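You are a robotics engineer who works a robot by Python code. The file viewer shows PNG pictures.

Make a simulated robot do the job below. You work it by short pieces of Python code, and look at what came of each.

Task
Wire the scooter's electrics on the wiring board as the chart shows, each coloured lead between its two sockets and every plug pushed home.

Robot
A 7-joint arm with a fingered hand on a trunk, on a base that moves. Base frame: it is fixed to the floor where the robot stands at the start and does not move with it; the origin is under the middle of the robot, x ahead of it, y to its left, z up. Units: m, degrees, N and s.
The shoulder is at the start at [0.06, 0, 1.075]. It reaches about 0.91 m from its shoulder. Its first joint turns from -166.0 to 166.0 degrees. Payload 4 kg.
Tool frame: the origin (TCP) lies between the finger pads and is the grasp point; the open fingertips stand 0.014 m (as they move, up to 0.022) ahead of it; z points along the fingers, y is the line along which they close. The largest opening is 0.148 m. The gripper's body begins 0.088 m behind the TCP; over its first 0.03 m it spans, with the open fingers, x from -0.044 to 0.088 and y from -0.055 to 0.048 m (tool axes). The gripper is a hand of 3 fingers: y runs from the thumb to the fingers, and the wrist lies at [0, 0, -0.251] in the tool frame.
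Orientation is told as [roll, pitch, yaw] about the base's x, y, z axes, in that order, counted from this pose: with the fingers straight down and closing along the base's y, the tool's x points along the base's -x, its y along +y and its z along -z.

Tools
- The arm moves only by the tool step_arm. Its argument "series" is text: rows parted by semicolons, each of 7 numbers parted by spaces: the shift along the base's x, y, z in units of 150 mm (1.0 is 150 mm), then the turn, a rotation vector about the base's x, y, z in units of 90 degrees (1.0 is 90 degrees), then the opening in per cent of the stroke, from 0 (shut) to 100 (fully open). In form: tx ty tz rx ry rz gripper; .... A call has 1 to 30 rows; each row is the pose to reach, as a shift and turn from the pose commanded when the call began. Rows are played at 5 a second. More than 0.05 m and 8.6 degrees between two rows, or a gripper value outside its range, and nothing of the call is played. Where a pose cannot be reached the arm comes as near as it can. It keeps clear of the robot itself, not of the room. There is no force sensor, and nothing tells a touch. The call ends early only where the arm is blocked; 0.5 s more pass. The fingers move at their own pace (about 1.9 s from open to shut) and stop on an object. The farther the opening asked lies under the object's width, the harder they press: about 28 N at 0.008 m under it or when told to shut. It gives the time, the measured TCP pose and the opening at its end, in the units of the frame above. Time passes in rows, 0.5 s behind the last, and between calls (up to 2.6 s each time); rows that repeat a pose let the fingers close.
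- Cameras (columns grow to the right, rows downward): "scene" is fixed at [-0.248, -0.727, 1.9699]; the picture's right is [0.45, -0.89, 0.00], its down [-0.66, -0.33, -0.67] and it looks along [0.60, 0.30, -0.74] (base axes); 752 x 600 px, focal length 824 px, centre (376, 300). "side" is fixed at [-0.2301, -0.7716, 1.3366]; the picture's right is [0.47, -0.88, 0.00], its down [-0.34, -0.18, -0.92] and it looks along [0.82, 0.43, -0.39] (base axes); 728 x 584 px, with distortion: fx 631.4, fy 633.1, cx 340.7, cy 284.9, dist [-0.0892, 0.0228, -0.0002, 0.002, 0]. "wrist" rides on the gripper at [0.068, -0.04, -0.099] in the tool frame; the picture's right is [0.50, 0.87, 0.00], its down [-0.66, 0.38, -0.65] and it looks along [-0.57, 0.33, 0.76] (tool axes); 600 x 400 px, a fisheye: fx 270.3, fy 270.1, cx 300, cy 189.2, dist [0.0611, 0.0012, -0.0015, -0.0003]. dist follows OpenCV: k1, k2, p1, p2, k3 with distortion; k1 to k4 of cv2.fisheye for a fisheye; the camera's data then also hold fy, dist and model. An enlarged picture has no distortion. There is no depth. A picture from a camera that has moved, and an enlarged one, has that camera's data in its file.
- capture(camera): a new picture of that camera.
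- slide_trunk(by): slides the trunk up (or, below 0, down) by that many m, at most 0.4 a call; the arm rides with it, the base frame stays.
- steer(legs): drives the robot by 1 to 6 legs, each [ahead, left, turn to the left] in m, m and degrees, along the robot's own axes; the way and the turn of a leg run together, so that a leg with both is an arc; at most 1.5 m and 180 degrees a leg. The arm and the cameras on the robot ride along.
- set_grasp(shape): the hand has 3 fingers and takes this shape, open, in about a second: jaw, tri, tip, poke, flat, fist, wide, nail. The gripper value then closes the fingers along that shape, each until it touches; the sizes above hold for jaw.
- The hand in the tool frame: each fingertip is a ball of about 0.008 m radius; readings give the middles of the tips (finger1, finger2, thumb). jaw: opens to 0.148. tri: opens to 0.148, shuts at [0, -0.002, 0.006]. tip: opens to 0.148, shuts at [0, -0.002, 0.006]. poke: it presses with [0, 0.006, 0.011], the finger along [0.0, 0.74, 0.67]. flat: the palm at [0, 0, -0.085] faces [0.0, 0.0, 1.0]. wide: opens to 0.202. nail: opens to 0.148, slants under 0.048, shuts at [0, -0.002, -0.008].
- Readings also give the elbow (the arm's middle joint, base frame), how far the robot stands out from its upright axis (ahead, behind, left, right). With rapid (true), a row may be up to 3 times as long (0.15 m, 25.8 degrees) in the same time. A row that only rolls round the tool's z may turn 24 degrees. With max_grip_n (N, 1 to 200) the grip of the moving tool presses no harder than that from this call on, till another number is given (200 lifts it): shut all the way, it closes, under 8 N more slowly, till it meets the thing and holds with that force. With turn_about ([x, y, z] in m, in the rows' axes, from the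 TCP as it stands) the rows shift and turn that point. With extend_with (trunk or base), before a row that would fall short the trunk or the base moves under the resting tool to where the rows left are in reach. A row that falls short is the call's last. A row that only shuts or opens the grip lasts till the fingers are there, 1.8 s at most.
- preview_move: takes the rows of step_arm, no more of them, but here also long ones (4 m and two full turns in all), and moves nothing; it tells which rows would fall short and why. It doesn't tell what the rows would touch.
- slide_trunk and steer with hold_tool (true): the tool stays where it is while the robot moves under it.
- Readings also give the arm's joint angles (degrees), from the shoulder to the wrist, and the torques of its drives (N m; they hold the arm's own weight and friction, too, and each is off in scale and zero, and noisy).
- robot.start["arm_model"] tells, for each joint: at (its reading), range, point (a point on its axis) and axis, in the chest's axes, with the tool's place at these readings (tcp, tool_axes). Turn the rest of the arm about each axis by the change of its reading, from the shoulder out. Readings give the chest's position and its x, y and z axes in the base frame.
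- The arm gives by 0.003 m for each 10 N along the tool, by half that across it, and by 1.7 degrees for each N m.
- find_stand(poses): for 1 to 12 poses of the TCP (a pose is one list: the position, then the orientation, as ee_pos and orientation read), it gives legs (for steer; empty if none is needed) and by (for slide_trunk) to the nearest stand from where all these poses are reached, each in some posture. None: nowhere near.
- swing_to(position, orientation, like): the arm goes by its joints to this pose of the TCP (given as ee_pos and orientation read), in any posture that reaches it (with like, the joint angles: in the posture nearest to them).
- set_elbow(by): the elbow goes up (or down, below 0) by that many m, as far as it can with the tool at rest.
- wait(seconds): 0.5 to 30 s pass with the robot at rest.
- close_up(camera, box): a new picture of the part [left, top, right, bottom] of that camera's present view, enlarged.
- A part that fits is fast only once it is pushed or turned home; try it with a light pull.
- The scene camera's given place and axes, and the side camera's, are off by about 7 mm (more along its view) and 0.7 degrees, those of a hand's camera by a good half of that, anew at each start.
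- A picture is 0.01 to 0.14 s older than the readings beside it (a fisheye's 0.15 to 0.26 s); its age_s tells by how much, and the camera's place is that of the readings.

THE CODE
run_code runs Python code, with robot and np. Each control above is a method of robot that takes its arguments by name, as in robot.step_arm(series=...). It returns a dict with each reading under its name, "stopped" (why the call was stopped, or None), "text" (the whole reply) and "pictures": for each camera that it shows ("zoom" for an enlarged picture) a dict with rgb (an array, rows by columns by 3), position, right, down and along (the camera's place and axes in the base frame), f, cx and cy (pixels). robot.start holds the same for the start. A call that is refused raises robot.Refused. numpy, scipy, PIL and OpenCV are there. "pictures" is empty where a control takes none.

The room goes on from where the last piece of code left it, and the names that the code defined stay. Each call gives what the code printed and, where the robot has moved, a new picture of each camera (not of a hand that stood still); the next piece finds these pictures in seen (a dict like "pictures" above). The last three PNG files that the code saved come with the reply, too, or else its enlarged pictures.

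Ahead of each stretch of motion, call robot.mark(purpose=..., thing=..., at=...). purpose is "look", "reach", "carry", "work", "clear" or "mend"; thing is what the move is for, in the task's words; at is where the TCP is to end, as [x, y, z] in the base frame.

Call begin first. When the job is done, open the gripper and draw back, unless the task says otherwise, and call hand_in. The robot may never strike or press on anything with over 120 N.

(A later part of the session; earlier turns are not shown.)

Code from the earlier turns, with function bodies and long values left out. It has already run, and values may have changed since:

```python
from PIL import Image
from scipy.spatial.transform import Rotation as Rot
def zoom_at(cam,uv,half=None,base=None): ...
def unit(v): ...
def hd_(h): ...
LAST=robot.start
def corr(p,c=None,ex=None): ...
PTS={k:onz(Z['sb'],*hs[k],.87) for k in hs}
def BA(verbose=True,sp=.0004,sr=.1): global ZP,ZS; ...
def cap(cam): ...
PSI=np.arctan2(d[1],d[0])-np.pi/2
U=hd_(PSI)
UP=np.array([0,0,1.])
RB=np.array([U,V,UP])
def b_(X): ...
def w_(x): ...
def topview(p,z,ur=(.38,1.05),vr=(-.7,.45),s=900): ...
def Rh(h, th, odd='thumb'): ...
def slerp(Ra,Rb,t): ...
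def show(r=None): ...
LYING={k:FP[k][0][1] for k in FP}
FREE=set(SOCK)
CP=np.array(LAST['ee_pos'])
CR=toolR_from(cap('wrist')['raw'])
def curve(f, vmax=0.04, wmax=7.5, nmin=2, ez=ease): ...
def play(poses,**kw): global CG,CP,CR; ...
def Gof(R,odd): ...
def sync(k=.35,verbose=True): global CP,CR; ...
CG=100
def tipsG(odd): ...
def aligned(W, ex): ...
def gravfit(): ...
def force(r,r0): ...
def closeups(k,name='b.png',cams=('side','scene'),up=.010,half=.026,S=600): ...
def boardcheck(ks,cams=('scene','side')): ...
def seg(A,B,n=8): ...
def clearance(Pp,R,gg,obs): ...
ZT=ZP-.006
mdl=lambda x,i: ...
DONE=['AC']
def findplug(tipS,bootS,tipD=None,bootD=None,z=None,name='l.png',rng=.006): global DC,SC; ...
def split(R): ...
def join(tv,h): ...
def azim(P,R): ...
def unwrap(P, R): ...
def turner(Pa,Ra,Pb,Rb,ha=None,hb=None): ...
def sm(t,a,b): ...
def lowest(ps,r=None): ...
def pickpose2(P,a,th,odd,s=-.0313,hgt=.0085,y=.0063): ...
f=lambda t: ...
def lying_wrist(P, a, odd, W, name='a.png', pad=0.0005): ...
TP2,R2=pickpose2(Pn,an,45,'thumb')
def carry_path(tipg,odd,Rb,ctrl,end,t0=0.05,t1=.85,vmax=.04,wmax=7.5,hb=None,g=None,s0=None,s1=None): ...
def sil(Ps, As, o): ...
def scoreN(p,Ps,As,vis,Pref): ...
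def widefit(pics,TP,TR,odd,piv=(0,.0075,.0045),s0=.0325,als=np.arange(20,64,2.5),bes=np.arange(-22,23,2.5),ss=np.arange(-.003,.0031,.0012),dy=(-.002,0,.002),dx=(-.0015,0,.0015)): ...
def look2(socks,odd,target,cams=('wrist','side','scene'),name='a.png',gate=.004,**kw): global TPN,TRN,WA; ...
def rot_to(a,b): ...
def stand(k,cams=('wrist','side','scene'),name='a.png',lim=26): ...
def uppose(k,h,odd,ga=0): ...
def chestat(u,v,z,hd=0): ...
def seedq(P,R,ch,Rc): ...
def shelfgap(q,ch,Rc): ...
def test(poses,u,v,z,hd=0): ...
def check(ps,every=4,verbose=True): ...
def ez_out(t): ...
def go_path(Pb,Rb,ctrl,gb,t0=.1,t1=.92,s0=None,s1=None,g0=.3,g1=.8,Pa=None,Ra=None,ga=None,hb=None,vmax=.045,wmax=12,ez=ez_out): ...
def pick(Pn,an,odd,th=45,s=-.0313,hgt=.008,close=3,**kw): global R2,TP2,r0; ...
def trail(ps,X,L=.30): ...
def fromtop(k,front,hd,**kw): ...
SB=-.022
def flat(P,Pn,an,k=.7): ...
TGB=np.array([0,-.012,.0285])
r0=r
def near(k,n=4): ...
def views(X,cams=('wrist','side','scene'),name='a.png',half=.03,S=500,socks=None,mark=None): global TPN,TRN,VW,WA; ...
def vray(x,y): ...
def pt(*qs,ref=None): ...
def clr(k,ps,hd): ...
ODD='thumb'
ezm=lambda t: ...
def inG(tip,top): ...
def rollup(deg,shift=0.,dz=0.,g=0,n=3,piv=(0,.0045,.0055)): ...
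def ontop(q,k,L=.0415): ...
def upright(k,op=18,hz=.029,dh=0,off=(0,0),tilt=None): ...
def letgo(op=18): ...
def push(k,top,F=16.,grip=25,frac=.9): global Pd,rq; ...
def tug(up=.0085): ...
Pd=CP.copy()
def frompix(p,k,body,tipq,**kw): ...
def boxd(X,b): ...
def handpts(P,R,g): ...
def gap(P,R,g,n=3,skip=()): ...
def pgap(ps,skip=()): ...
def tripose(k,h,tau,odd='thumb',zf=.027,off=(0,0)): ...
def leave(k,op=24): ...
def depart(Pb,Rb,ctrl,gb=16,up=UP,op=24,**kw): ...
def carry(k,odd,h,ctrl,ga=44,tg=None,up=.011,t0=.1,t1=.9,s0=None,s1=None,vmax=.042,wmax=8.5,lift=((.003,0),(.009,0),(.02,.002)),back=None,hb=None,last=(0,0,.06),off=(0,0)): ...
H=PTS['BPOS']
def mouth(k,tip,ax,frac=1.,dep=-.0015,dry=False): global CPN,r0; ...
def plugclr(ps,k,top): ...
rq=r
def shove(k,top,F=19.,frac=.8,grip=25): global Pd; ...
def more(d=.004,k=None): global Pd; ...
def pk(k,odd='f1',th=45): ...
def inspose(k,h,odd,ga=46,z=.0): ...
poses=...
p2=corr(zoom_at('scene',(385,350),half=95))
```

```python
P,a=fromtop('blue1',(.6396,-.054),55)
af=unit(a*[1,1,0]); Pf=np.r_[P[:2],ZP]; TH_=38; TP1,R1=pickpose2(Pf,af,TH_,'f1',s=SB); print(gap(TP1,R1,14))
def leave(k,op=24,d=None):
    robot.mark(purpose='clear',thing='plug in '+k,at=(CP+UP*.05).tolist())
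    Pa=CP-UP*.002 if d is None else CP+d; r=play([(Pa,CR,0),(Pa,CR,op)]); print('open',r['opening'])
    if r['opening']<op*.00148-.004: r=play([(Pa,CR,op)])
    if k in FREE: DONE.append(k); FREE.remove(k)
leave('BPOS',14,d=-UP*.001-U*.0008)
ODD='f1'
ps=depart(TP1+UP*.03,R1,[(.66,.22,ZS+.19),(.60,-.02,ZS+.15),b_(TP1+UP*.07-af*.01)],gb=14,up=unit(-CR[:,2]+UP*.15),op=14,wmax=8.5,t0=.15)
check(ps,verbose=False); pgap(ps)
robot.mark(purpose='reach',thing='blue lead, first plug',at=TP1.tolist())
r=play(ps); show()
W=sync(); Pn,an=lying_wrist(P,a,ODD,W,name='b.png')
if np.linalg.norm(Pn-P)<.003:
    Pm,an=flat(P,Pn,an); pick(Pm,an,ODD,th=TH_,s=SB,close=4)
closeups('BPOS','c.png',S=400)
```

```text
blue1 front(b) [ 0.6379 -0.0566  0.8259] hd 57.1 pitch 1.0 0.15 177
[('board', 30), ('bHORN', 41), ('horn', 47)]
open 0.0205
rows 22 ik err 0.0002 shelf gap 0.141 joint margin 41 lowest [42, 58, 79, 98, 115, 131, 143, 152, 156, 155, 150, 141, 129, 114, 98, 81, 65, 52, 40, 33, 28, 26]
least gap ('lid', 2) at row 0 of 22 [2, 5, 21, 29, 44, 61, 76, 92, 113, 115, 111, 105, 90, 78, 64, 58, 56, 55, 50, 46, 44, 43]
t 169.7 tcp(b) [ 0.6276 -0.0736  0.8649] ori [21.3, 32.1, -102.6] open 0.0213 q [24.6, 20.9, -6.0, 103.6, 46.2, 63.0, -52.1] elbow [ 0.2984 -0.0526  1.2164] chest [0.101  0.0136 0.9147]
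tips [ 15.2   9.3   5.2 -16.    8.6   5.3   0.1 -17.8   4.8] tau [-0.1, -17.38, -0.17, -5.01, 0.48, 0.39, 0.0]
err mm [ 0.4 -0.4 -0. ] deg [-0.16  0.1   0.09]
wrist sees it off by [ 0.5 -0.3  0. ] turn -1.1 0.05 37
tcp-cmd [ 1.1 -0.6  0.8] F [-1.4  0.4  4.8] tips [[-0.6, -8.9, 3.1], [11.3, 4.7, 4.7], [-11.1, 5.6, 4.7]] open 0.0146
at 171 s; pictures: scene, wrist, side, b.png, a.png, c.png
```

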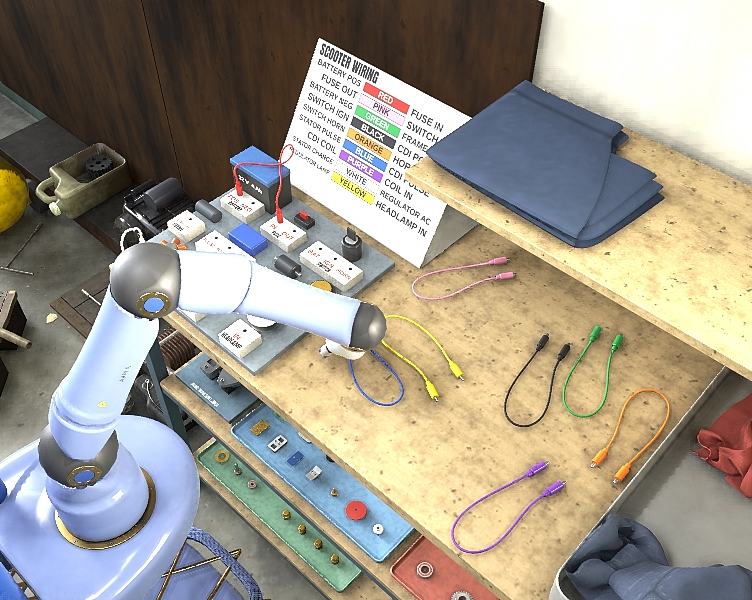

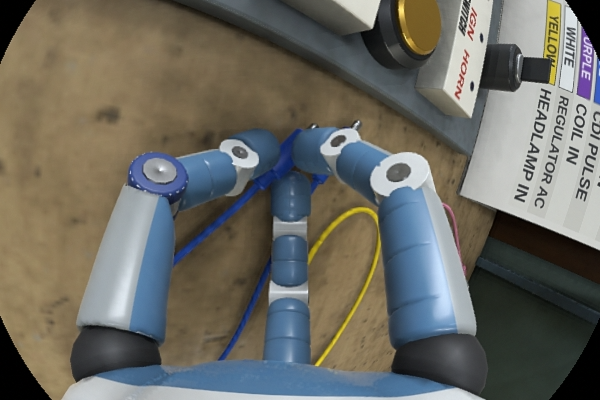

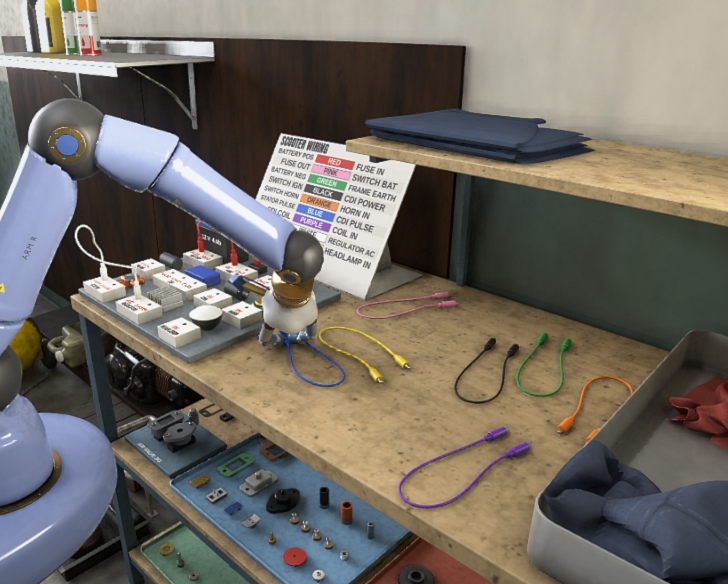

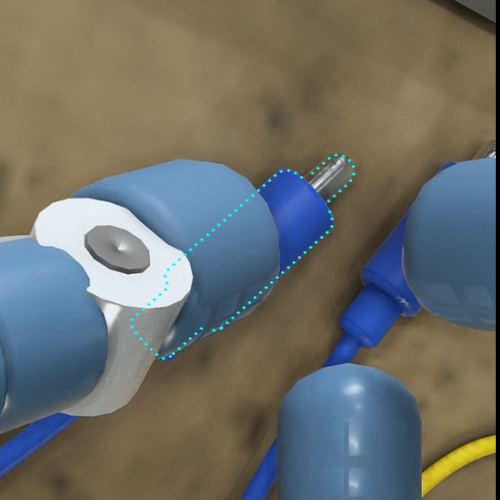

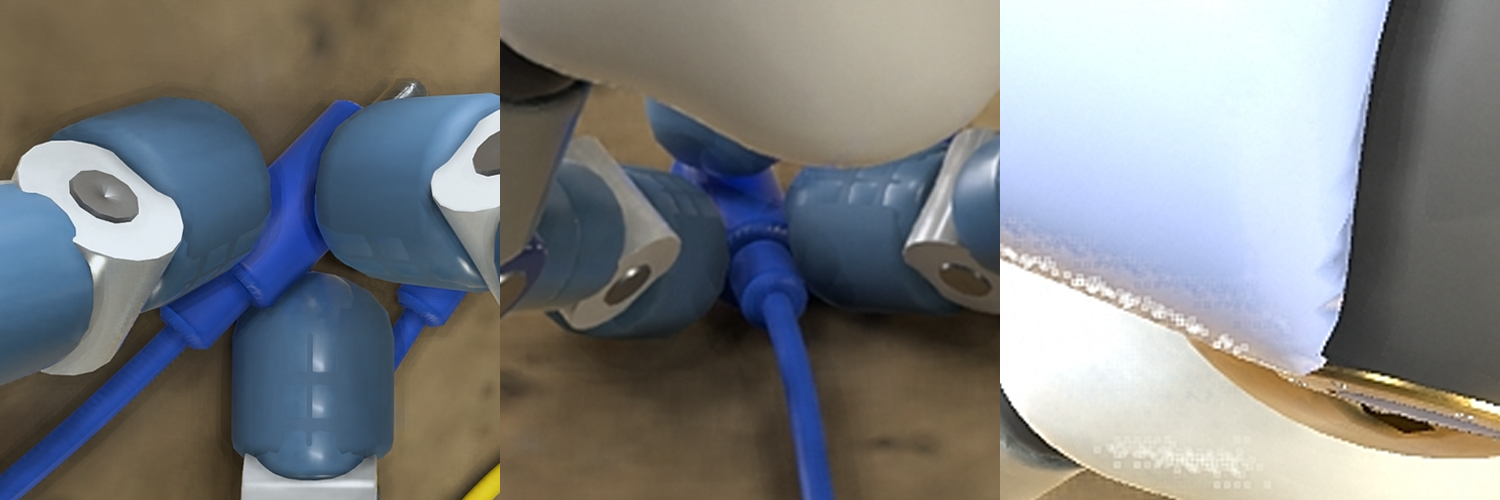

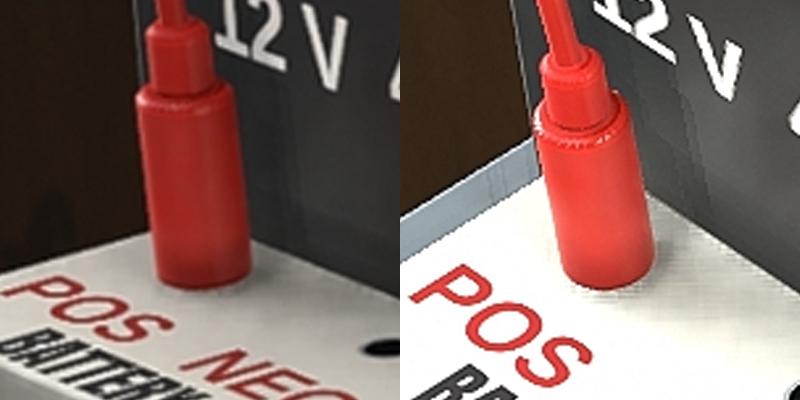

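```python
from scipy.interpolate import CubicSpline
def spl(pts):
    pts=np.array(pts); s=np.r_[0,np.cumsum(np.linalg.norm(np.diff(pts,axis=0),axis=1)**.75)]; s/=s[-1]; c=CubicSpline(s,pts,bc_type='natural')
    tt=np.linspace(0,1,400); X=c(tt); L=np.r_[0,np.cumsum(np.linalg.norm(np.diff(X,axis=0),axis=1))]
    return (lambda t:c(np.interp(t*L[-1],L,tt))),L[-1]
def ezs(t): return .25*t+.75*np.interp(t,TT_,EZ_)
TT_=np.linspace(0,1,201); v_=np.minimum(1,np.minimum(TT_/.14+.2,(1-TT_)/.25)); EZ_=np.r_[0,np.cumsum((v_[1:]+v_[:-1])/2)]; EZ_/=EZ_[-1]
def carry2(k,odd,h,way,ga=46,tg=None,up=.011,t0=.1,t1=.9,s0=None,s1=None,vmax=.046,wmax=8.5,lift=((.003,0),(.009,0),(.02,.002)),hb=None,last=(0,-.008,.03),off=(0,0)):
    tg=TGB if tg is None else tg; tv=Gof(np.eye(3),odd)@tg; Ra=CR.copy()
    pre=[(CP+UP*z-an*b,Ra,CG) for z,b in lift]; Pa=pre[-1][0] if pre else CP.copy()
    Rb=Rh(h,-ga,odd); end=PTS[k]+UP*up+w_([off[0],off[1],0])-Rb@tv; T=turner(Pa,Ra,end,Rb,hb=hb)
    c,L=spl([Pa]+[w_(x) for x in way]+[end+w_(last),end])
    f=lambda t:(c(t),T(sm(t,t0,t1),sm(t,t0 if s0 is None else s0,t1 if s1 is None else s1)),CG)
    return pre+curve(f,vmax,wmax,ez=ezs)
TGB=np.array([0,-.0145,.028])
H=PTS['CPULSE']
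ps=carry2('CPULSE',ODD,130,[(.622,-.10,ZT+.16),(.63,-.125,ZT+.33),(.63,-.07,ZT+.355),(.62,.10,ZT+.24),(.612,.215,ZS+.105)],t0=.35,t1=.9,s0=.4,s1=.92)
check(ps,3); pgap(ps); trail(ps[12:],w_([.61,-.15,ZP]),L=.325)
```

```text
2 [ 25  21  -6 106  47  61 -53] [ 0.626 -0.075  0.856] 0.17
   5 [ 25  17  -7  99  43  70 -46] [ 0.622 -0.086  0.923] 0.146
   8 [ 27  16  -9  82  41  85 -37] [ 0.623 -0.113  1.021] 0.112
   11 [ 31  22  -8  55  42 102 -25] [ 0.628 -0.133  1.119] 0.105
   14 [ 20  15  -5  52  28  98 -20] [ 0.63  -0.063  1.174] 0.118
   17 [  3   3   2  75   4  78 -22] [0.626 0.026 1.128] 0.154
   20 [ -9   2  12  89 -21  68 -13] [0.62  0.1   1.059] 0.227
   23 [-22  13  20  93 -45  75  -3] [0.613 0.174 0.99 ] 0.317
   26 [-32  28  22  84 -55  87  -5] [0.613 0.246 0.946] 0.4
   29 [-35  34  22  81 -56  87  -1] [0.615 0.274 0.908] 0.435
   30 [-35  35  22  82 -56  86   0] [0.615 0.275 0.898] 0.436
rows 31 ik err 0.0002 shelf gap 0.105 joint margin 10 lowest [1, 7, 18, 34, 57, 86, 119, 151, 183, 216, 249, 282, 314, 332, 335, 325, 309, 289, 267, 245, 222, 197, 173, 150, 129, 113, 102, 90, 76, 63, 54]
least gap ('bCDI', 16) at row 30 of 31 [34, 36, 41, 51, 67, 88, 116, 147, 179, 211, 218, 226, 233, 234, 232, 228, 222, 215, 209, 203, 183, 159, 137, 112, 90, 74, 63, 51, 37, 25, 16]
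other boot ends near [ 0.611 -0.043] heading -91
at 171 s; pictures: none, as the robot has not moved
```

```python
ps=carry2('CPULSE',ODD,135,[(.622,-.10,ZT+.16),(.63,-.125,ZT+.325),(.63,-.07,ZT+.35),(.62,.10,ZT+.24),(.612,.215,ZS+.105)],t0=.35,t1=.9,s0=.4,s1=.92,vmax=.048)
print(len(ps))
robot.mark(purpose='carry',thing='blue lead, first plug to CDI PULSE',at=ps[-1][0].tolist())
r=play(ps); show(); print(tipsG(ODD))
views(H+UP*.022,half=.034,socks=near('CPULSE'),mark=H)
```

```text
32
t 178.7 tcp(b) [0.614  0.2747 0.8991] ori [-27.1, -38.8, -21.3] open 0.0063 q [-35.2, 31.7, 21.2, 86.7, -57.3, 81.2, -1.7] elbow [0.3235 0.1445 1.1832] chest [0.1008 0.0136 0.9147]
tips [  9.2   5.9   5.9  -9.5   5.6   5.6  -0.9 -10.6   5.6] tau [0.27, -21.91, 1.39, -4.64, -0.49, 0.38, -0.1]
[[0.5, -10.9, 5.9], [9.6, 5.4, 5.6], [-8.7, 6.1, 5.6]]
CPULSE 1.4 ok; CPOWER 1.5 ok; EARTH 1.4 ok; CCOIL 1.5 ok;
at 179 s; pictures: scene, wrist, side, a.png
```

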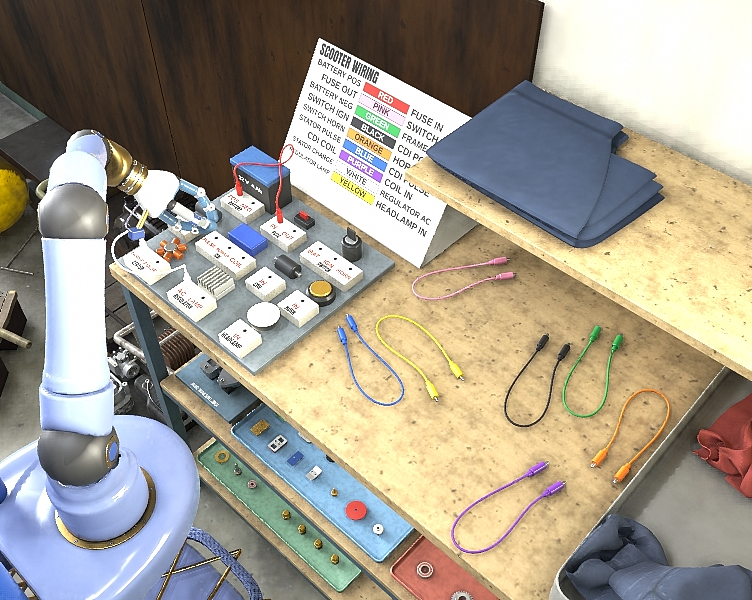

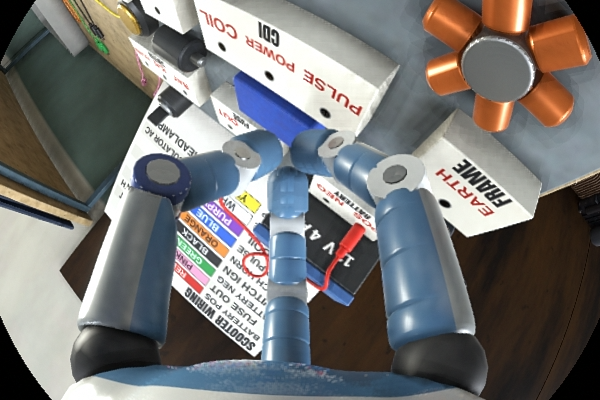

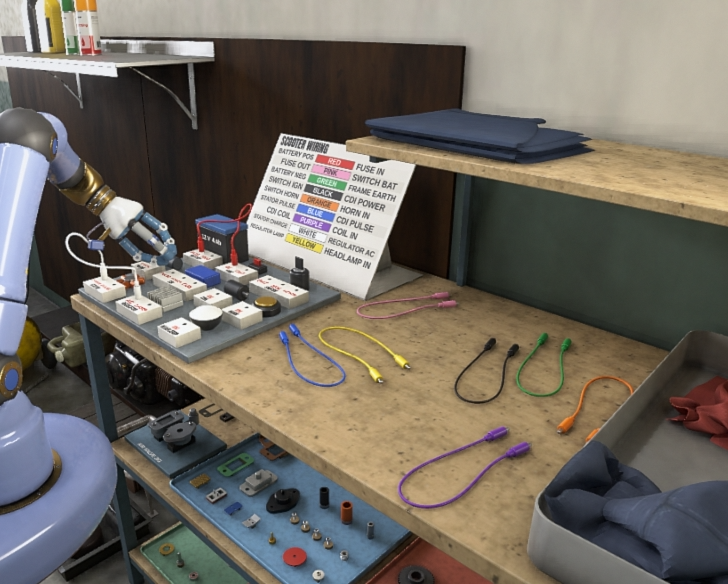

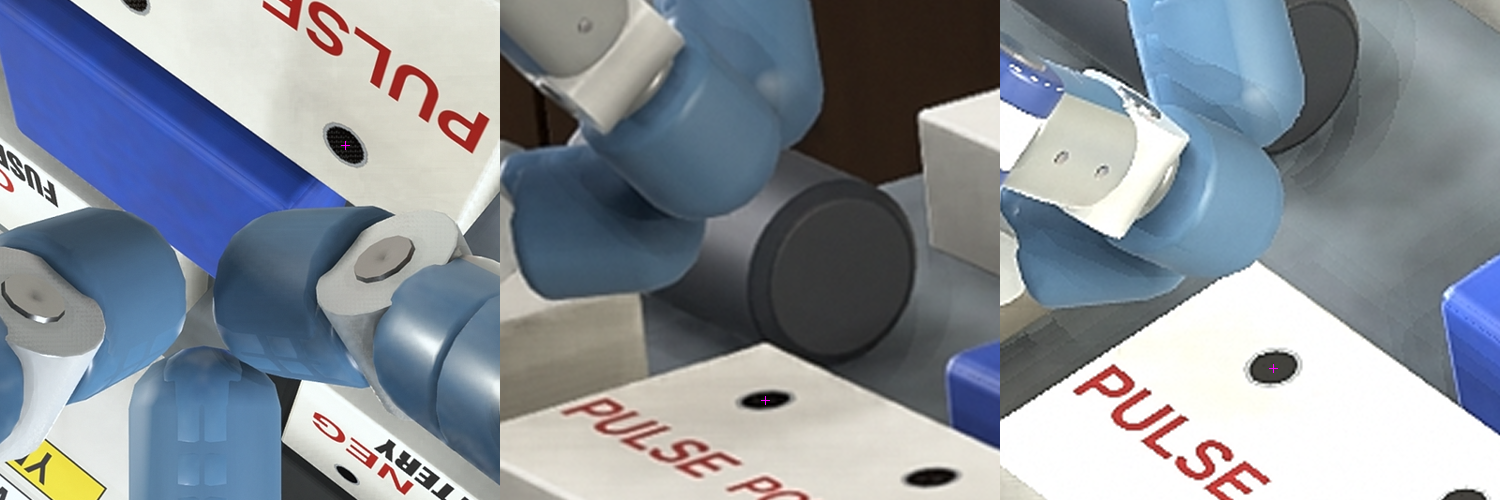

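```python
p2=corr(zoom_at('scene',(355,335),half=62))
Image.fromarray(topview(p2,ZP,ur=(.57,.70),vr=(-.16,-.01),s=5000)).save('c.png')
P,a=fromtop('blue1',(.6379,-.0566),57)
Pb,ab=fromtop('blue2',(.669,-.045),70,name='b.png')
```

```text
blue1 front(b) [ 0.6373 -0.0537  0.8257] hd 59.5 pitch 0.9 0.14 177
blue2 front(b) [ 0.6687 -0.0448  0.8259] hd 66.0 pitch 0.6 0.01 182
at 179 s; pictures: c.png, l.png, b.png
```

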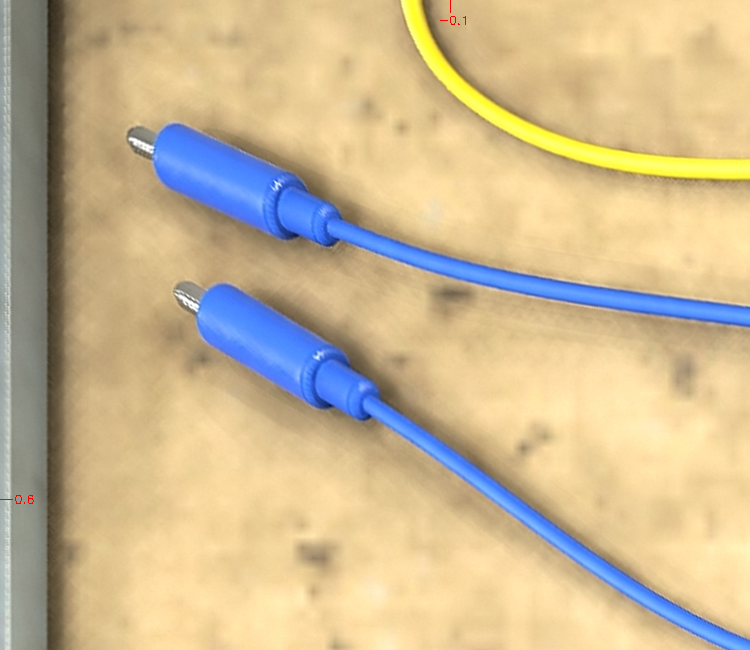

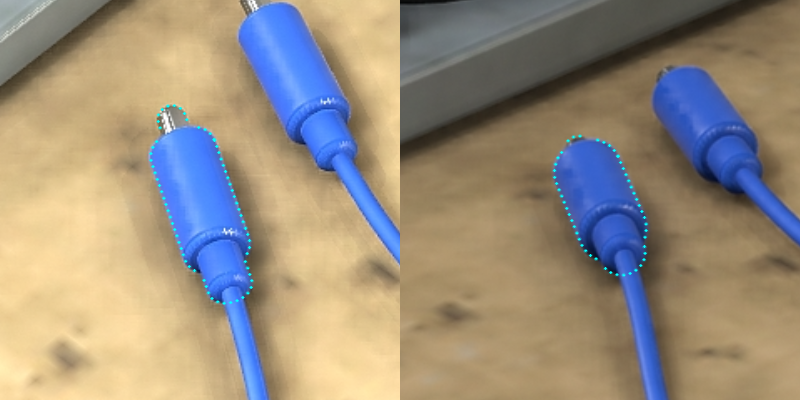

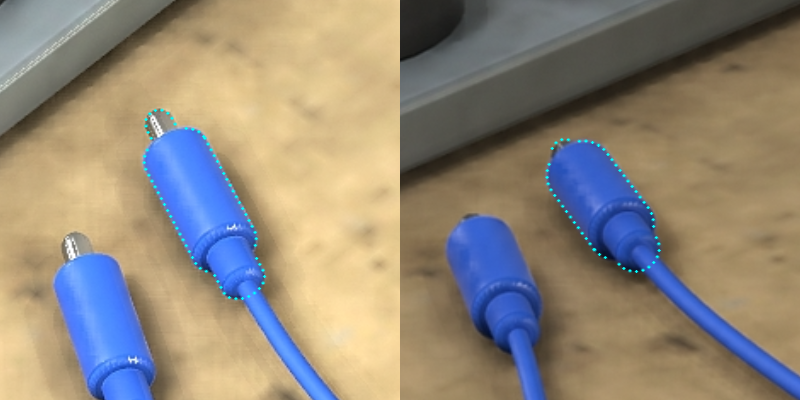

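```python
SB=-.0192
def sep():
    t=np.array(tipsG(ODD)); t=t[np.argsort(t[:,1])]; return float(np.linalg.norm(t[1]-t[2]))
def pick(Pn,an,odd,th=36,s=None,hgt=.008,close=4,lift=True):
    global TP2,R2,r0
    TP2,R2=pickpose2(Pn,an,th,odd,s=SB if s is None else s,hgt=hgt); P0=CP.copy(); r0=LAST
    ps=[(TP2+UP*.015+(P0-TP2)*[.25,.25,0],slerp(CR,R2,.8),CG),(TP2+UP*.005,R2,CG),(TP2+UP*.001,R2,CG),(TP2,R2,close),(TP2,R2,close)]
    r=play(ps,max_grip_n=5); print('tcp-cmd',np.round(b_(np.array(r['ee_pos'])-CP)*1000,1),'F',force(r,r0),'tips',tipsG(odd),'open',r['opening'],'sep',round(sep(),1))
    views(Pn-an*.018,name='b.png')
    if lift and sep()>22.8:
        P0=CP.copy(); r=play([(P0+UP*z-an*b,CR,CG) for z,b in ((.003,0),(.009,.001),(.022,.003))]); print('lifted: tips',tipsG(odd),'open',r['opening'],'sep',round(sep(),1))
        views(CP+Gof(CR,odd)@np.array([0,-.004,.016]),half=.032)
def approach(k,P,a,th,ps,purpose='reach',thing='',**kw):
    global Pn,an,Pm
    check(ps,verbose=False); pgap(ps)
    robot.mark(purpose=purpose,thing=thing,at=(ps[-1][0]-UP*.03).tolist())
    r=play(ps,**kw); W=sync(); Pn,an=lying_wrist(P,a,ODD,W,name='c.png')
    if np.linalg.norm(Pn-P)<.003:
        Pm,an=flat(P,Pn,an); pick(Pm,an,ODD,th=th)
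af=unit(a*[1,1,0]); Pf=np.r_[P[:2],ZP]; TH_=34; TP1,R1=pickpose2(Pf,af,TH_,'f1',s=SB); print(gap(TP1,R1,14))
ps=go_path(TP1+UP*.03,R1,[b_(CP+UP*.05),(.615,.17,ZS+.11),(.61,-.04,ZS+.11),b_(TP1+UP*.07)],14,ez=ezm,wmax=8.5)
approach('blue1',P,a,TH_,ps,'mend','blue lead, first plug (slipped)')
```

```text
[('board', 23), ('bHORN', 34), ('horn', 39)]
rows 19 ik err 0.0002 shelf gap 0.142 joint margin 33 lowest [65, 75, 87, 97, 104, 110, 113, 113, 109, 103, 95, 85, 75, 64, 54, 45, 37, 30, 26]
least gap ('bCDI', 26) at row 0 of 19 [26, 36, 47, 58, 68, 73, 78, 77, 70, 64, 59, 52, 50, 51, 49, 48, 44, 41, 39]
err mm [-1.   0.7  0.8] deg [ 0.11 -0.01  0.15]
wrist sees it off by [0.5 0.  0. ] turn -1.0 0.06 40
tcp-cmd [-0.3  0.2  2.1] F [-1.4  0.4  6.6] tips [[-0.2, -12.2, 3.5], [12.1, 5.4, 4.9], [-11.5, 6.2, 5.7]] open 0.0146 sep 23.6
lifted: tips [[-0.3, -10.6, 4.6], [8.8, 4.8, 5.0], [-8.9, 6.0, 5.0]] open 0.0086 sep 17.7
at 185 s; pictures: scene, wrist, side, c.png, b.png, a.png
```

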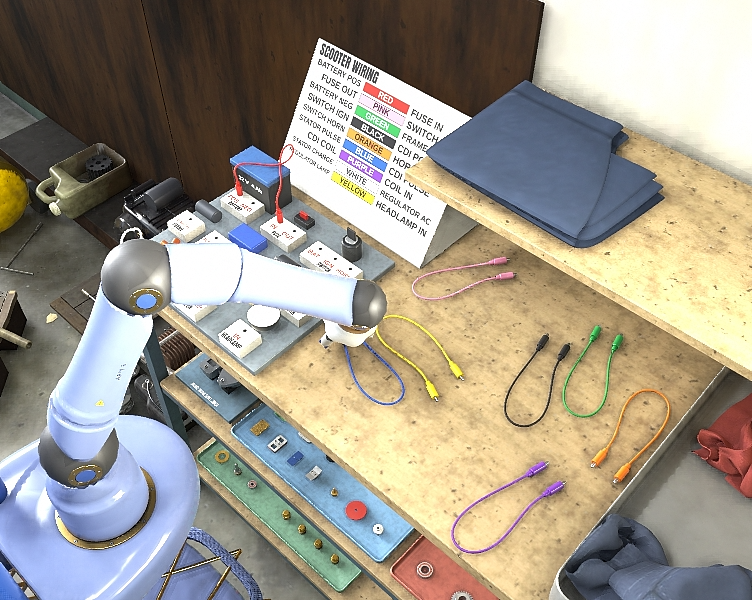

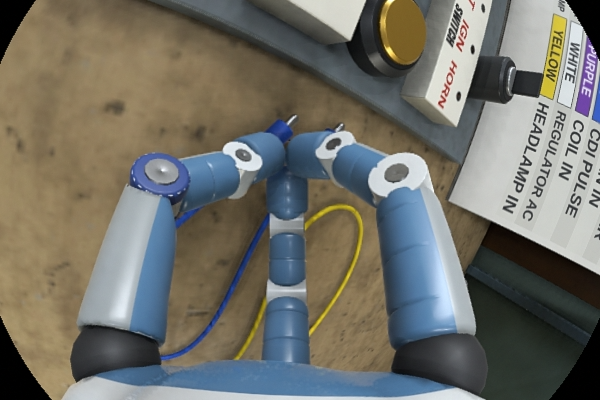

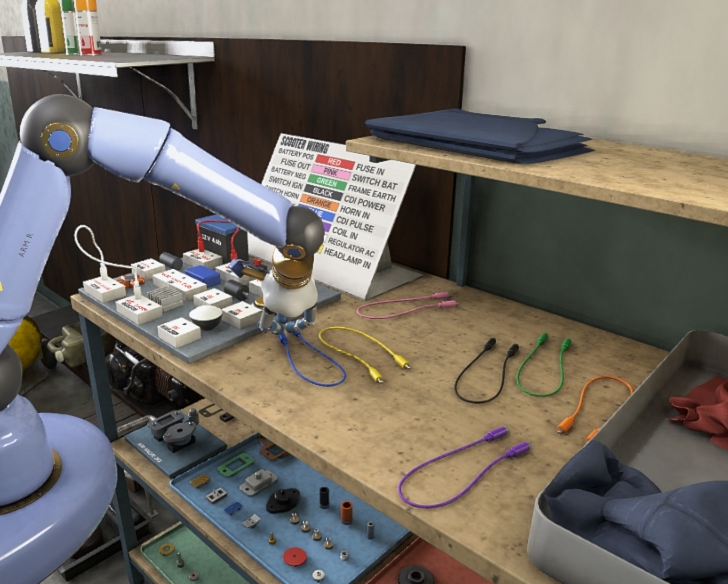

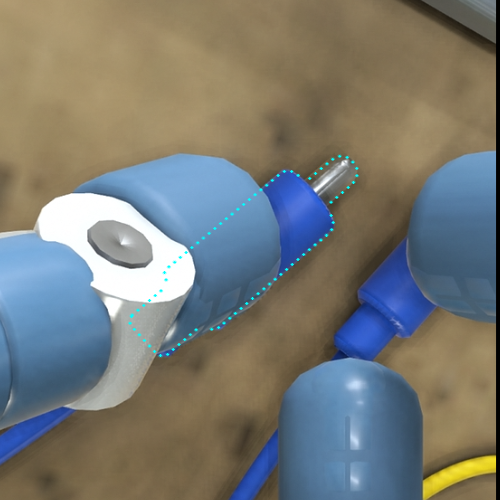

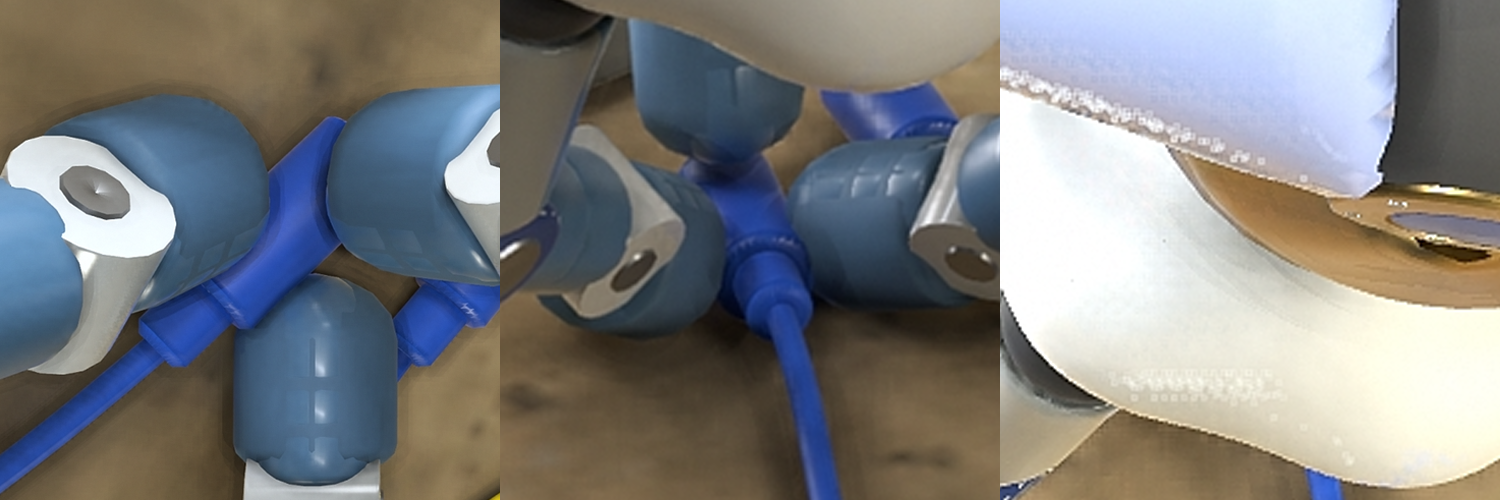

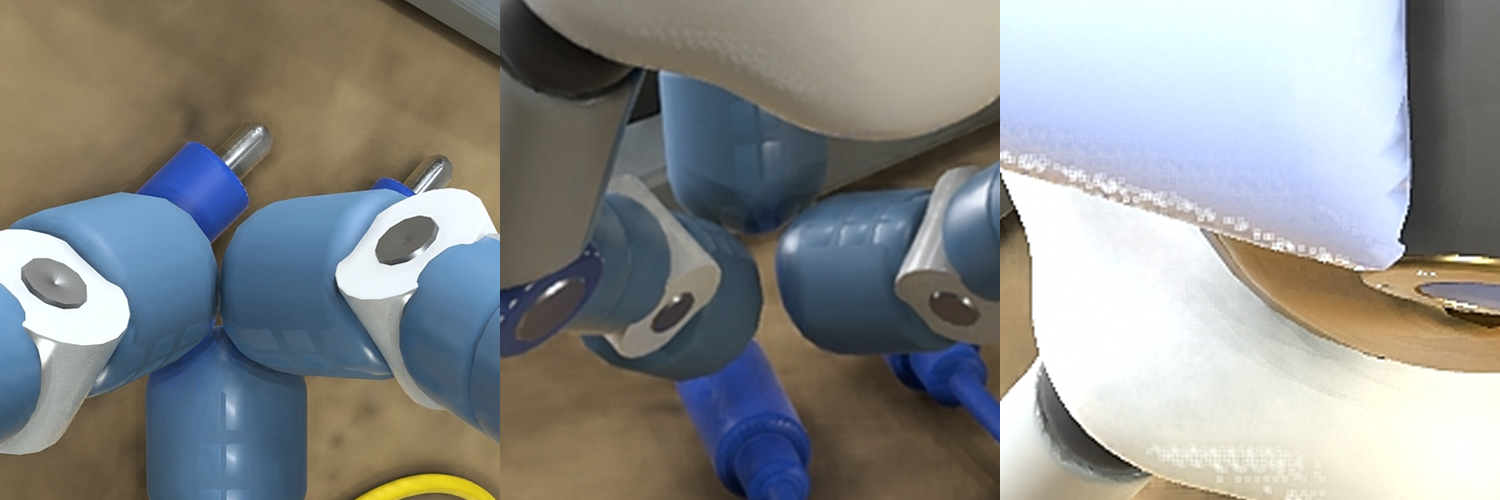

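```python
W=cap('wrist'); Pn2,an2=lying_wrist(Pm,an,ODD,W,name='c.png'); print(b_(Pm),b_(Pn2))
nb=[(seg(Pb,Pb-ab*.026),.006),(seg(Pb-ab*.026,Pb-ab*.035),.004),(seg(Pb-ab*.035,w_([.645,-.11,ZT+.003]),12),.002)]
def nbgap(Pq,R,g,nb):
    X,r=handpts(Pq,R,g); return [round(float((np.linalg.norm(X[:,None]-(O@RB.T)[None],axis=2).min(1)-r).min()-ro)*1000,1) for O,ro in nb], round(float((X[:,2]-r).min()-ZT)*1000,1)
for th in (34,38,45,50):
    for g_ in (14,7):
        print(th,g_,nbgap(*pickpose2(Pn2,an2,th,'f1',s=-.021,hgt=.0095),g_,nb))
```

```text
wrist sees it off by [-1.7  2.6  0. ] turn 0.3 0.09 47
[ 0.6376 -0.0537  0.8255] [ 0.6359 -0.0511  0.8255]
34 14 ([9.2, 5.0, -0.2], -0.3)
34 7 ([10.4, 6.6, 2.3], 1.1)
38 14 ([9.1, 4.9, -1.1], -0.4)
38 7 ([10.3, 6.6, 1.4], 1.1)
45 14 ([8.8, 4.7, -3.1], -0.7)
45 7 ([10.3, 6.6, -0.2], 1.2)
50 14 ([8.6, 4.5, -4.5], -0.8)
50 7 ([10.3, 6.5, -1.3], 1.2)
at 185 s; pictures: c.png
```

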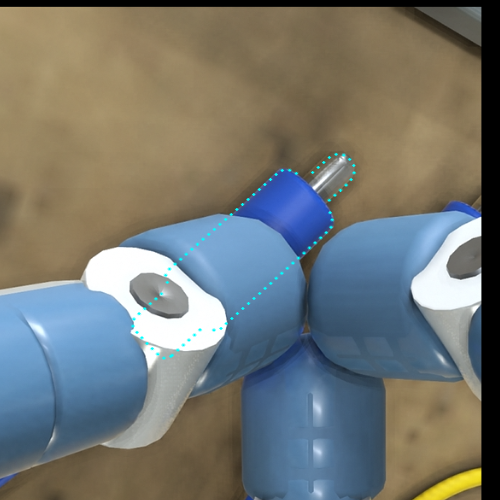

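```python
SB=-.021
Pn=Pn2; an=an2; ay=Rot.from_euler('z',-9,degrees=True).apply(an); Py=Pn+an*SB-ay*SB
for g_ in (13,7): print(nbgap(*pickpose2(Py,ay,46,'f1',s=SB,hgt=.0095),g_,nb))
TP1,R1=pickpose2(Py,ay,46,'f1',s=SB,hgt=.008)
r=play([(CP+(TP1+UP*.02-CP)*.5,slerp(CR,R1,.45),13),(TP1+UP*.02,slerp(CR,R1,.9),13)])
pick(Py,ay,ODD,th=46,hgt=.0075,lift=False)
```

```text
([11.1, 7.0, 0.3], -0.4)
([11.7, 8.6, 2.8], 1.2)
tcp-cmd [-0.8  0.6  1.8] F [-2.9  0.2  6.1] tips [[0.7, -9.3, 3.4], [13.5, 5.5, 5.7], [-10.6, 6.8, 4.7]] open 0.0128 sep 24.2
at 188 s; pictures: scene, wrist, side, b.png
```

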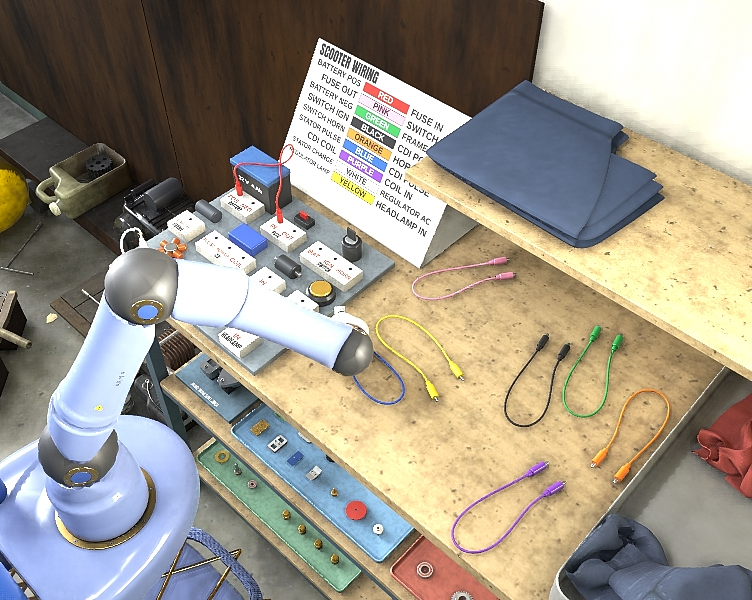

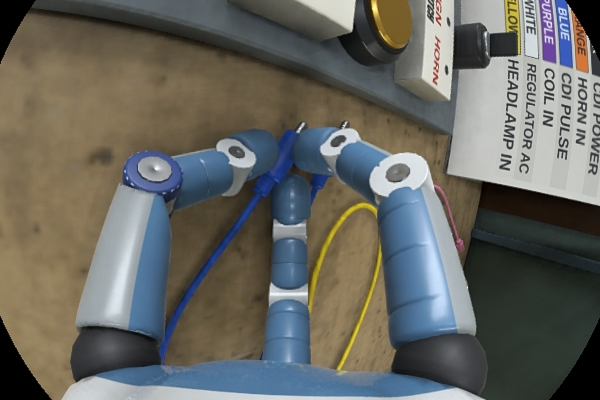

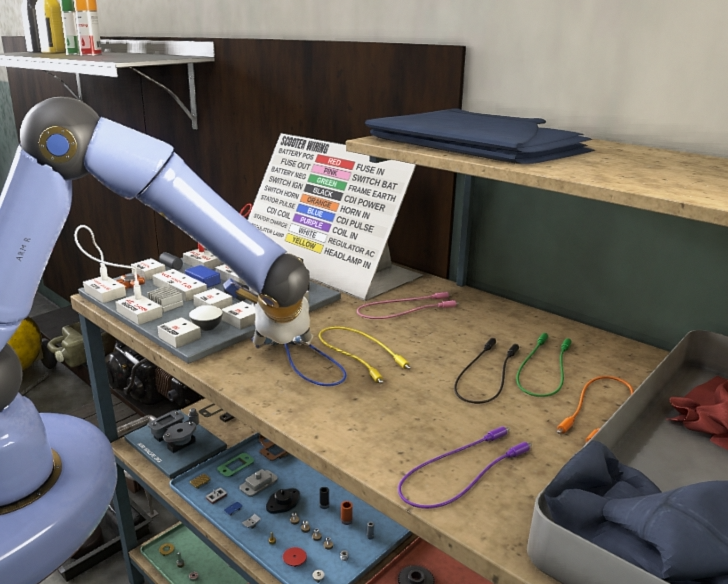

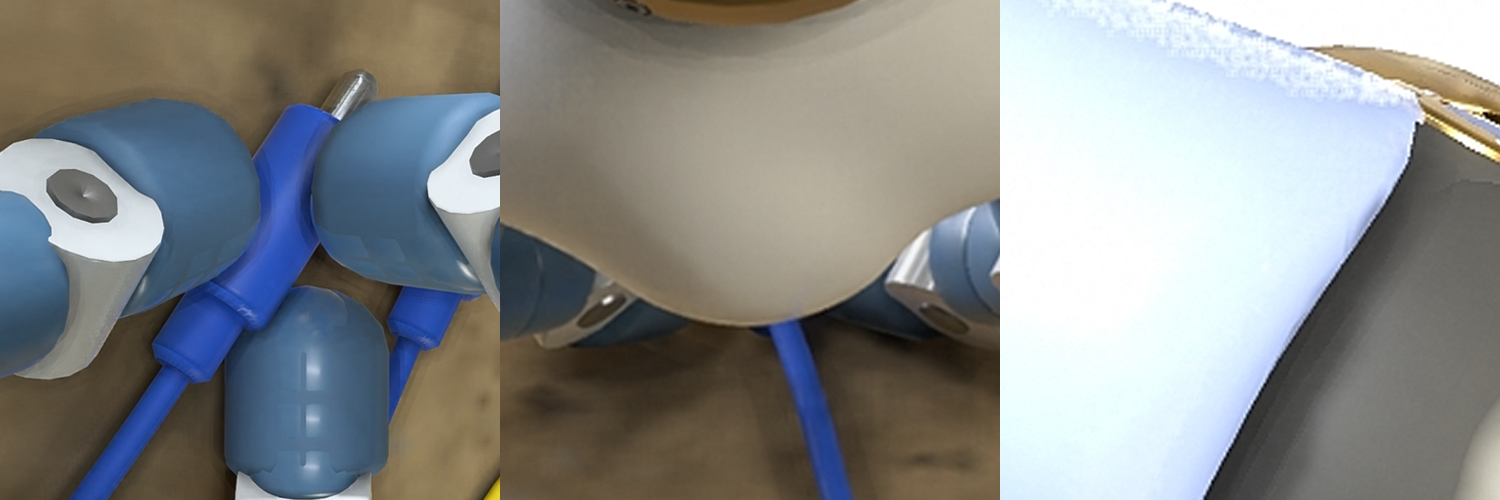

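```python
def lift(an,relief=4):
    P0,R0=CP.copy(),CR.copy(); C=P0+Gof(R0,ODD)@np.array([0,.006,.005]); axr=unit(split(R0)[0]); ps=[]
    for z,b,t in ((.002,0,.5),(.006,0,1),(.013,.001,1),(.024,.003,1)):
        dR=Rot.from_rotvec(axr*np.radians(relief*t)).as_matrix(); ps.append((C+dR@(P0-C)+UP*z-an*b,dR@R0,CG))
    r=play(ps); print('lifted: tips',tipsG(ODD),'open',r['opening'],'sep',round(sep(),1)); return sep()>21.5
robot.mark(purpose='carry',thing='blue lead, first plug to CDI PULSE',at=(H+UP*.04).tolist())
ok=lift(an)
views(CP+Gof(CR,ODD)@np.array([0,-.004,.016]),half=.032)
```

```text
lifted: tips [[-1.0, -8.9, 3.8], [12.1, 7.2, 6.0], [-11.3, 6.3, 4.1]] open 0.012 sep 23.5
at 189 s; pictures: scene, wrist, side, a.png
```

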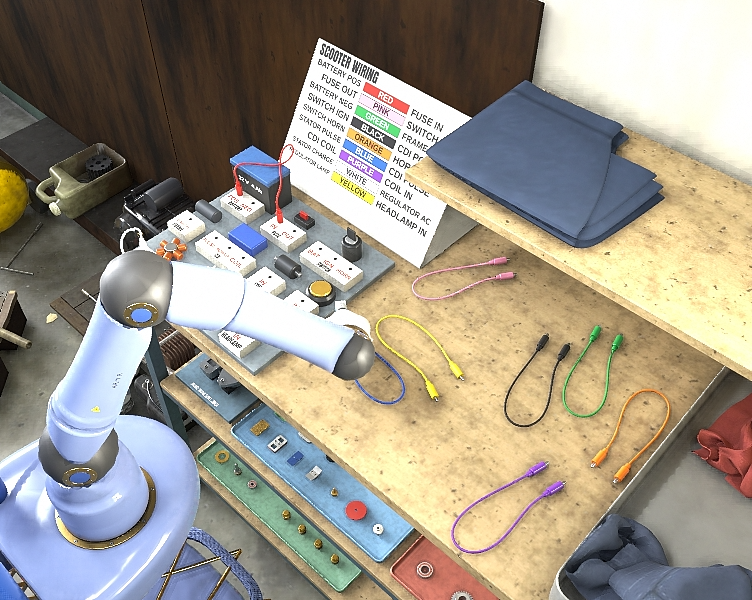

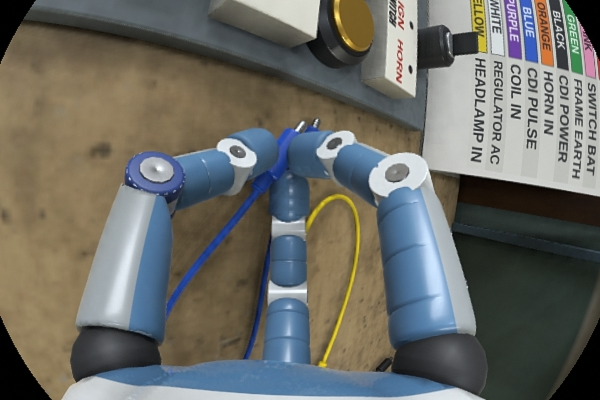

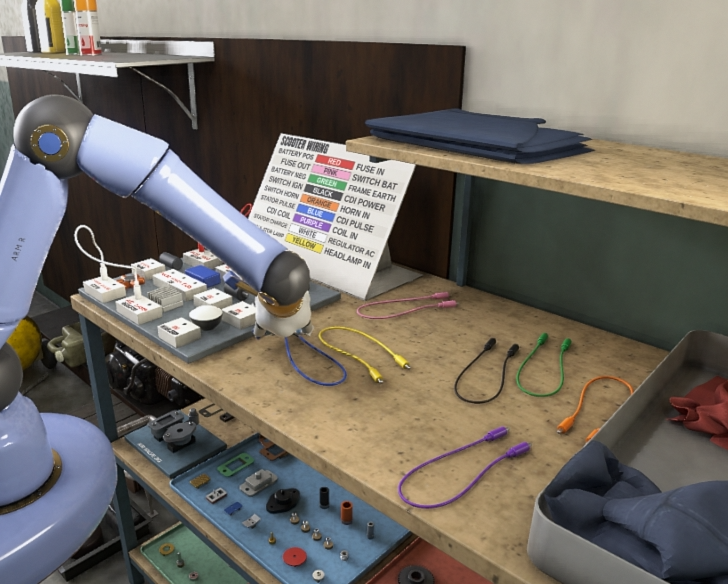

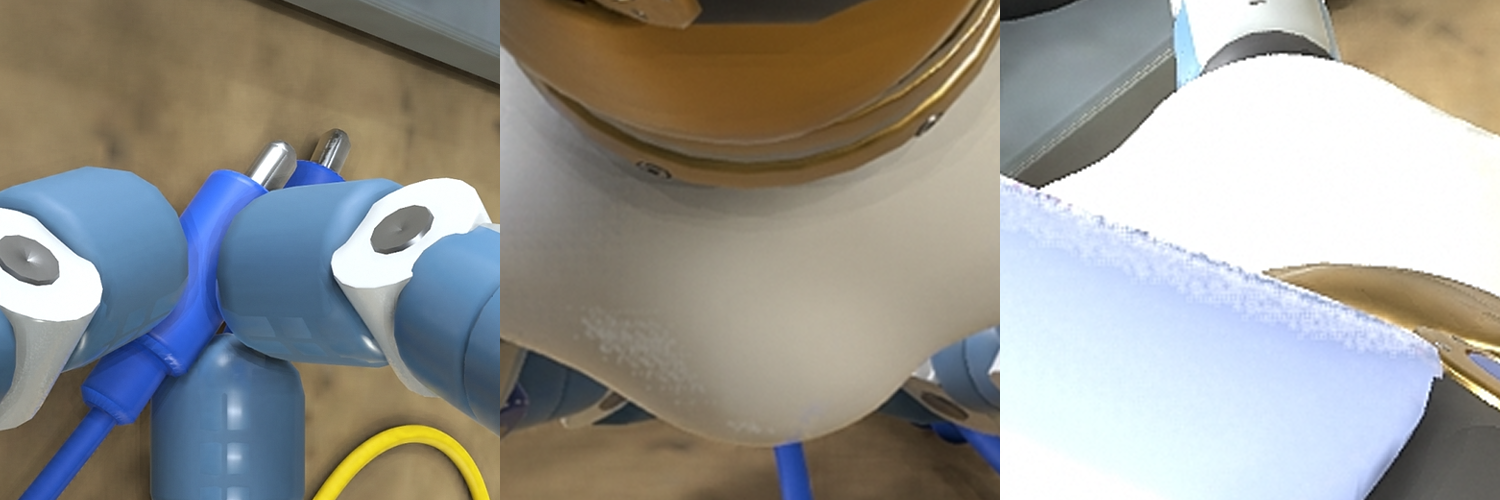

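```python
from scipy.interpolate import PchipInterpolator
def carry3(k,odd,h,way,keys=(),ga=46,tg=None,up=.011,t1=.92,vmax=.046,wmax=8.5,last=(0,-.008,.03),off=(0,0)):
    # keys: (t,heading of the odd finger,tilt) passed on the way
    tg=TGB if tg is None else tg; tv=Gof(np.eye(3),odd)@tg; Pa,Ra=CP.copy(),CR.copy()
    Rb=Rh(h,-ga,odd); end=PTS[k]+UP*up+w_([off[0],off[1],0])-Rb@tv; c,L=spl([Pa]+[w_(x) for x in way]+[end+w_(last),end])
    ts=[0]+[x[0] for x in keys]+[t1,1]; Rs=[Ra]+[Rh(x[1],x[2],odd) for x in keys]+[Rb,Rb]
    Y=np.array([np.r_[unwrap(c(t),R)] for t,R in zip(ts,Rs)]); I=PchipInterpolator(ts,Y)
    f=lambda t:(c(t),join(I(t)[:3],I(t)[3]),CG)
    return curve(f,vmax,wmax,ez=ezs)
ps=carry3('CPULSE',ODD,135,[(.622,-.10,ZT+.16),(.63,-.135,ZT+.315),(.63,-.08,ZT+.34),(.62,.10,ZT+.235),(.612,.215,ZS+.105)],keys=[(.3,55,64),(.45,75,55)],wmax=11,vmax=.042)
check(ps,3); pgap(ps)
```

```text
2 [ 35  18  -3 111  63  67 -63] [ 0.622 -0.079  0.904] 0.191
   5 [ 37  16  -4 103  63  77 -57] [ 0.622 -0.098  0.974] 0.157
   8 [ 40  18  -5  90  63  89 -49] [ 0.625 -0.125  1.044] 0.131
   11 [ 43  23  -3  70  63 100 -39] [ 0.629 -0.14   1.117] 0.118
   14 [ 41  30  10  46  53 111 -26] [ 0.63  -0.086  1.159] 0.093
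   17 [ 39  21  18  62  44 100 -39] [ 0.628 -0.015  1.14 ] 0.093
   20 [ 30   8  21  78  28  82 -51] [0.624 0.048 1.099] 0.133
   23 [ 17   1  29  90  -2  65 -43] [0.62  0.105 1.05 ] 0.209
   26 [  0   9  39  96 -41  70 -18] [0.614 0.161 1.   ] 0.295
   29 [-15  24  40  92 -60  85  -6] [0.612 0.218 0.961] 0.37
   32 [-22  32  39  86 -63  89  -2] [0.614 0.262 0.934] 0.411
   35 [-24  35  38  86 -65  88   1] [0.614 0.274 0.905] 0.407
   36 [-24  35  38  87 -65  88   2] [0.614 0.274 0.898] 0.406
rows 37 ik err 0.0002 shelf gap 0.091 joint margin 4 lowest [33, 48, 67, 89, 113, 137, 160, 183, 206, 229, 253, 278, 301, 316, 322, 320, 313, 302, 289, 274, 259, 243, 228, 212, 196, 178, 160, 144, 129, 117, 107, 99, 89, 79, 69, 60, 54]
least gap ('bCDI', 16) at row 36 of 37 [45, 55, 70, 86, 107, 130, 154, 179, 203, 221, 223, 226, 228, 223, 217, 212, 208, 205, 203, 200, 198, 197, 187, 174, 158, 141, 120, 103, 90, 78, 68, 60, 50, 40, 30, 22, 16]
at 189 s; pictures: none, as the robot has not moved
```

```python
ps=go_path(w_([.63,-.135,ZT+.335]),Rh(58,62,ODD),[(.62,-.085,ZT+.14),(.625,-.13,ZT+.25)],CG,ez=ezm,wmax=8.5,vmax=.036,t0=0,t1=1)
check(ps,verbose=False)
r=play(ps); print('sep',round(sep(),1),tipsG(ODD))
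if sep()>21.5:
    ps=carry3('CPULSE',ODD,135,[(.626,-.02,ZT+.31),(.62,.11,ZT+.225),(.612,.215,ZS+.105)],keys=[],wmax=8.5,vmax=.04,t1=.9)
    check(ps,verbose=False); pgap(ps); trail(ps,w_([.61,-.15,ZP]),L=.325)
    r=play(ps); show(); print('sep',round(sep(),1),tipsG(ODD))
    views(H+UP*.022,half=.034,socks=near('CPULSE'),mark=H)
```

```text
rows 11 ik err 0.0 shelf gap 0.116 joint margin 13 lowest [47, 76, 107, 140, 173, 206, 237, 265, 288, 306, 316]
sep 17.6 [[-0.6, -9.2, 4.0], [9.1, 6.6, 5.8], [-8.4, 4.8, 4.5]]
at 192 s; pictures: scene, wrist, side
```

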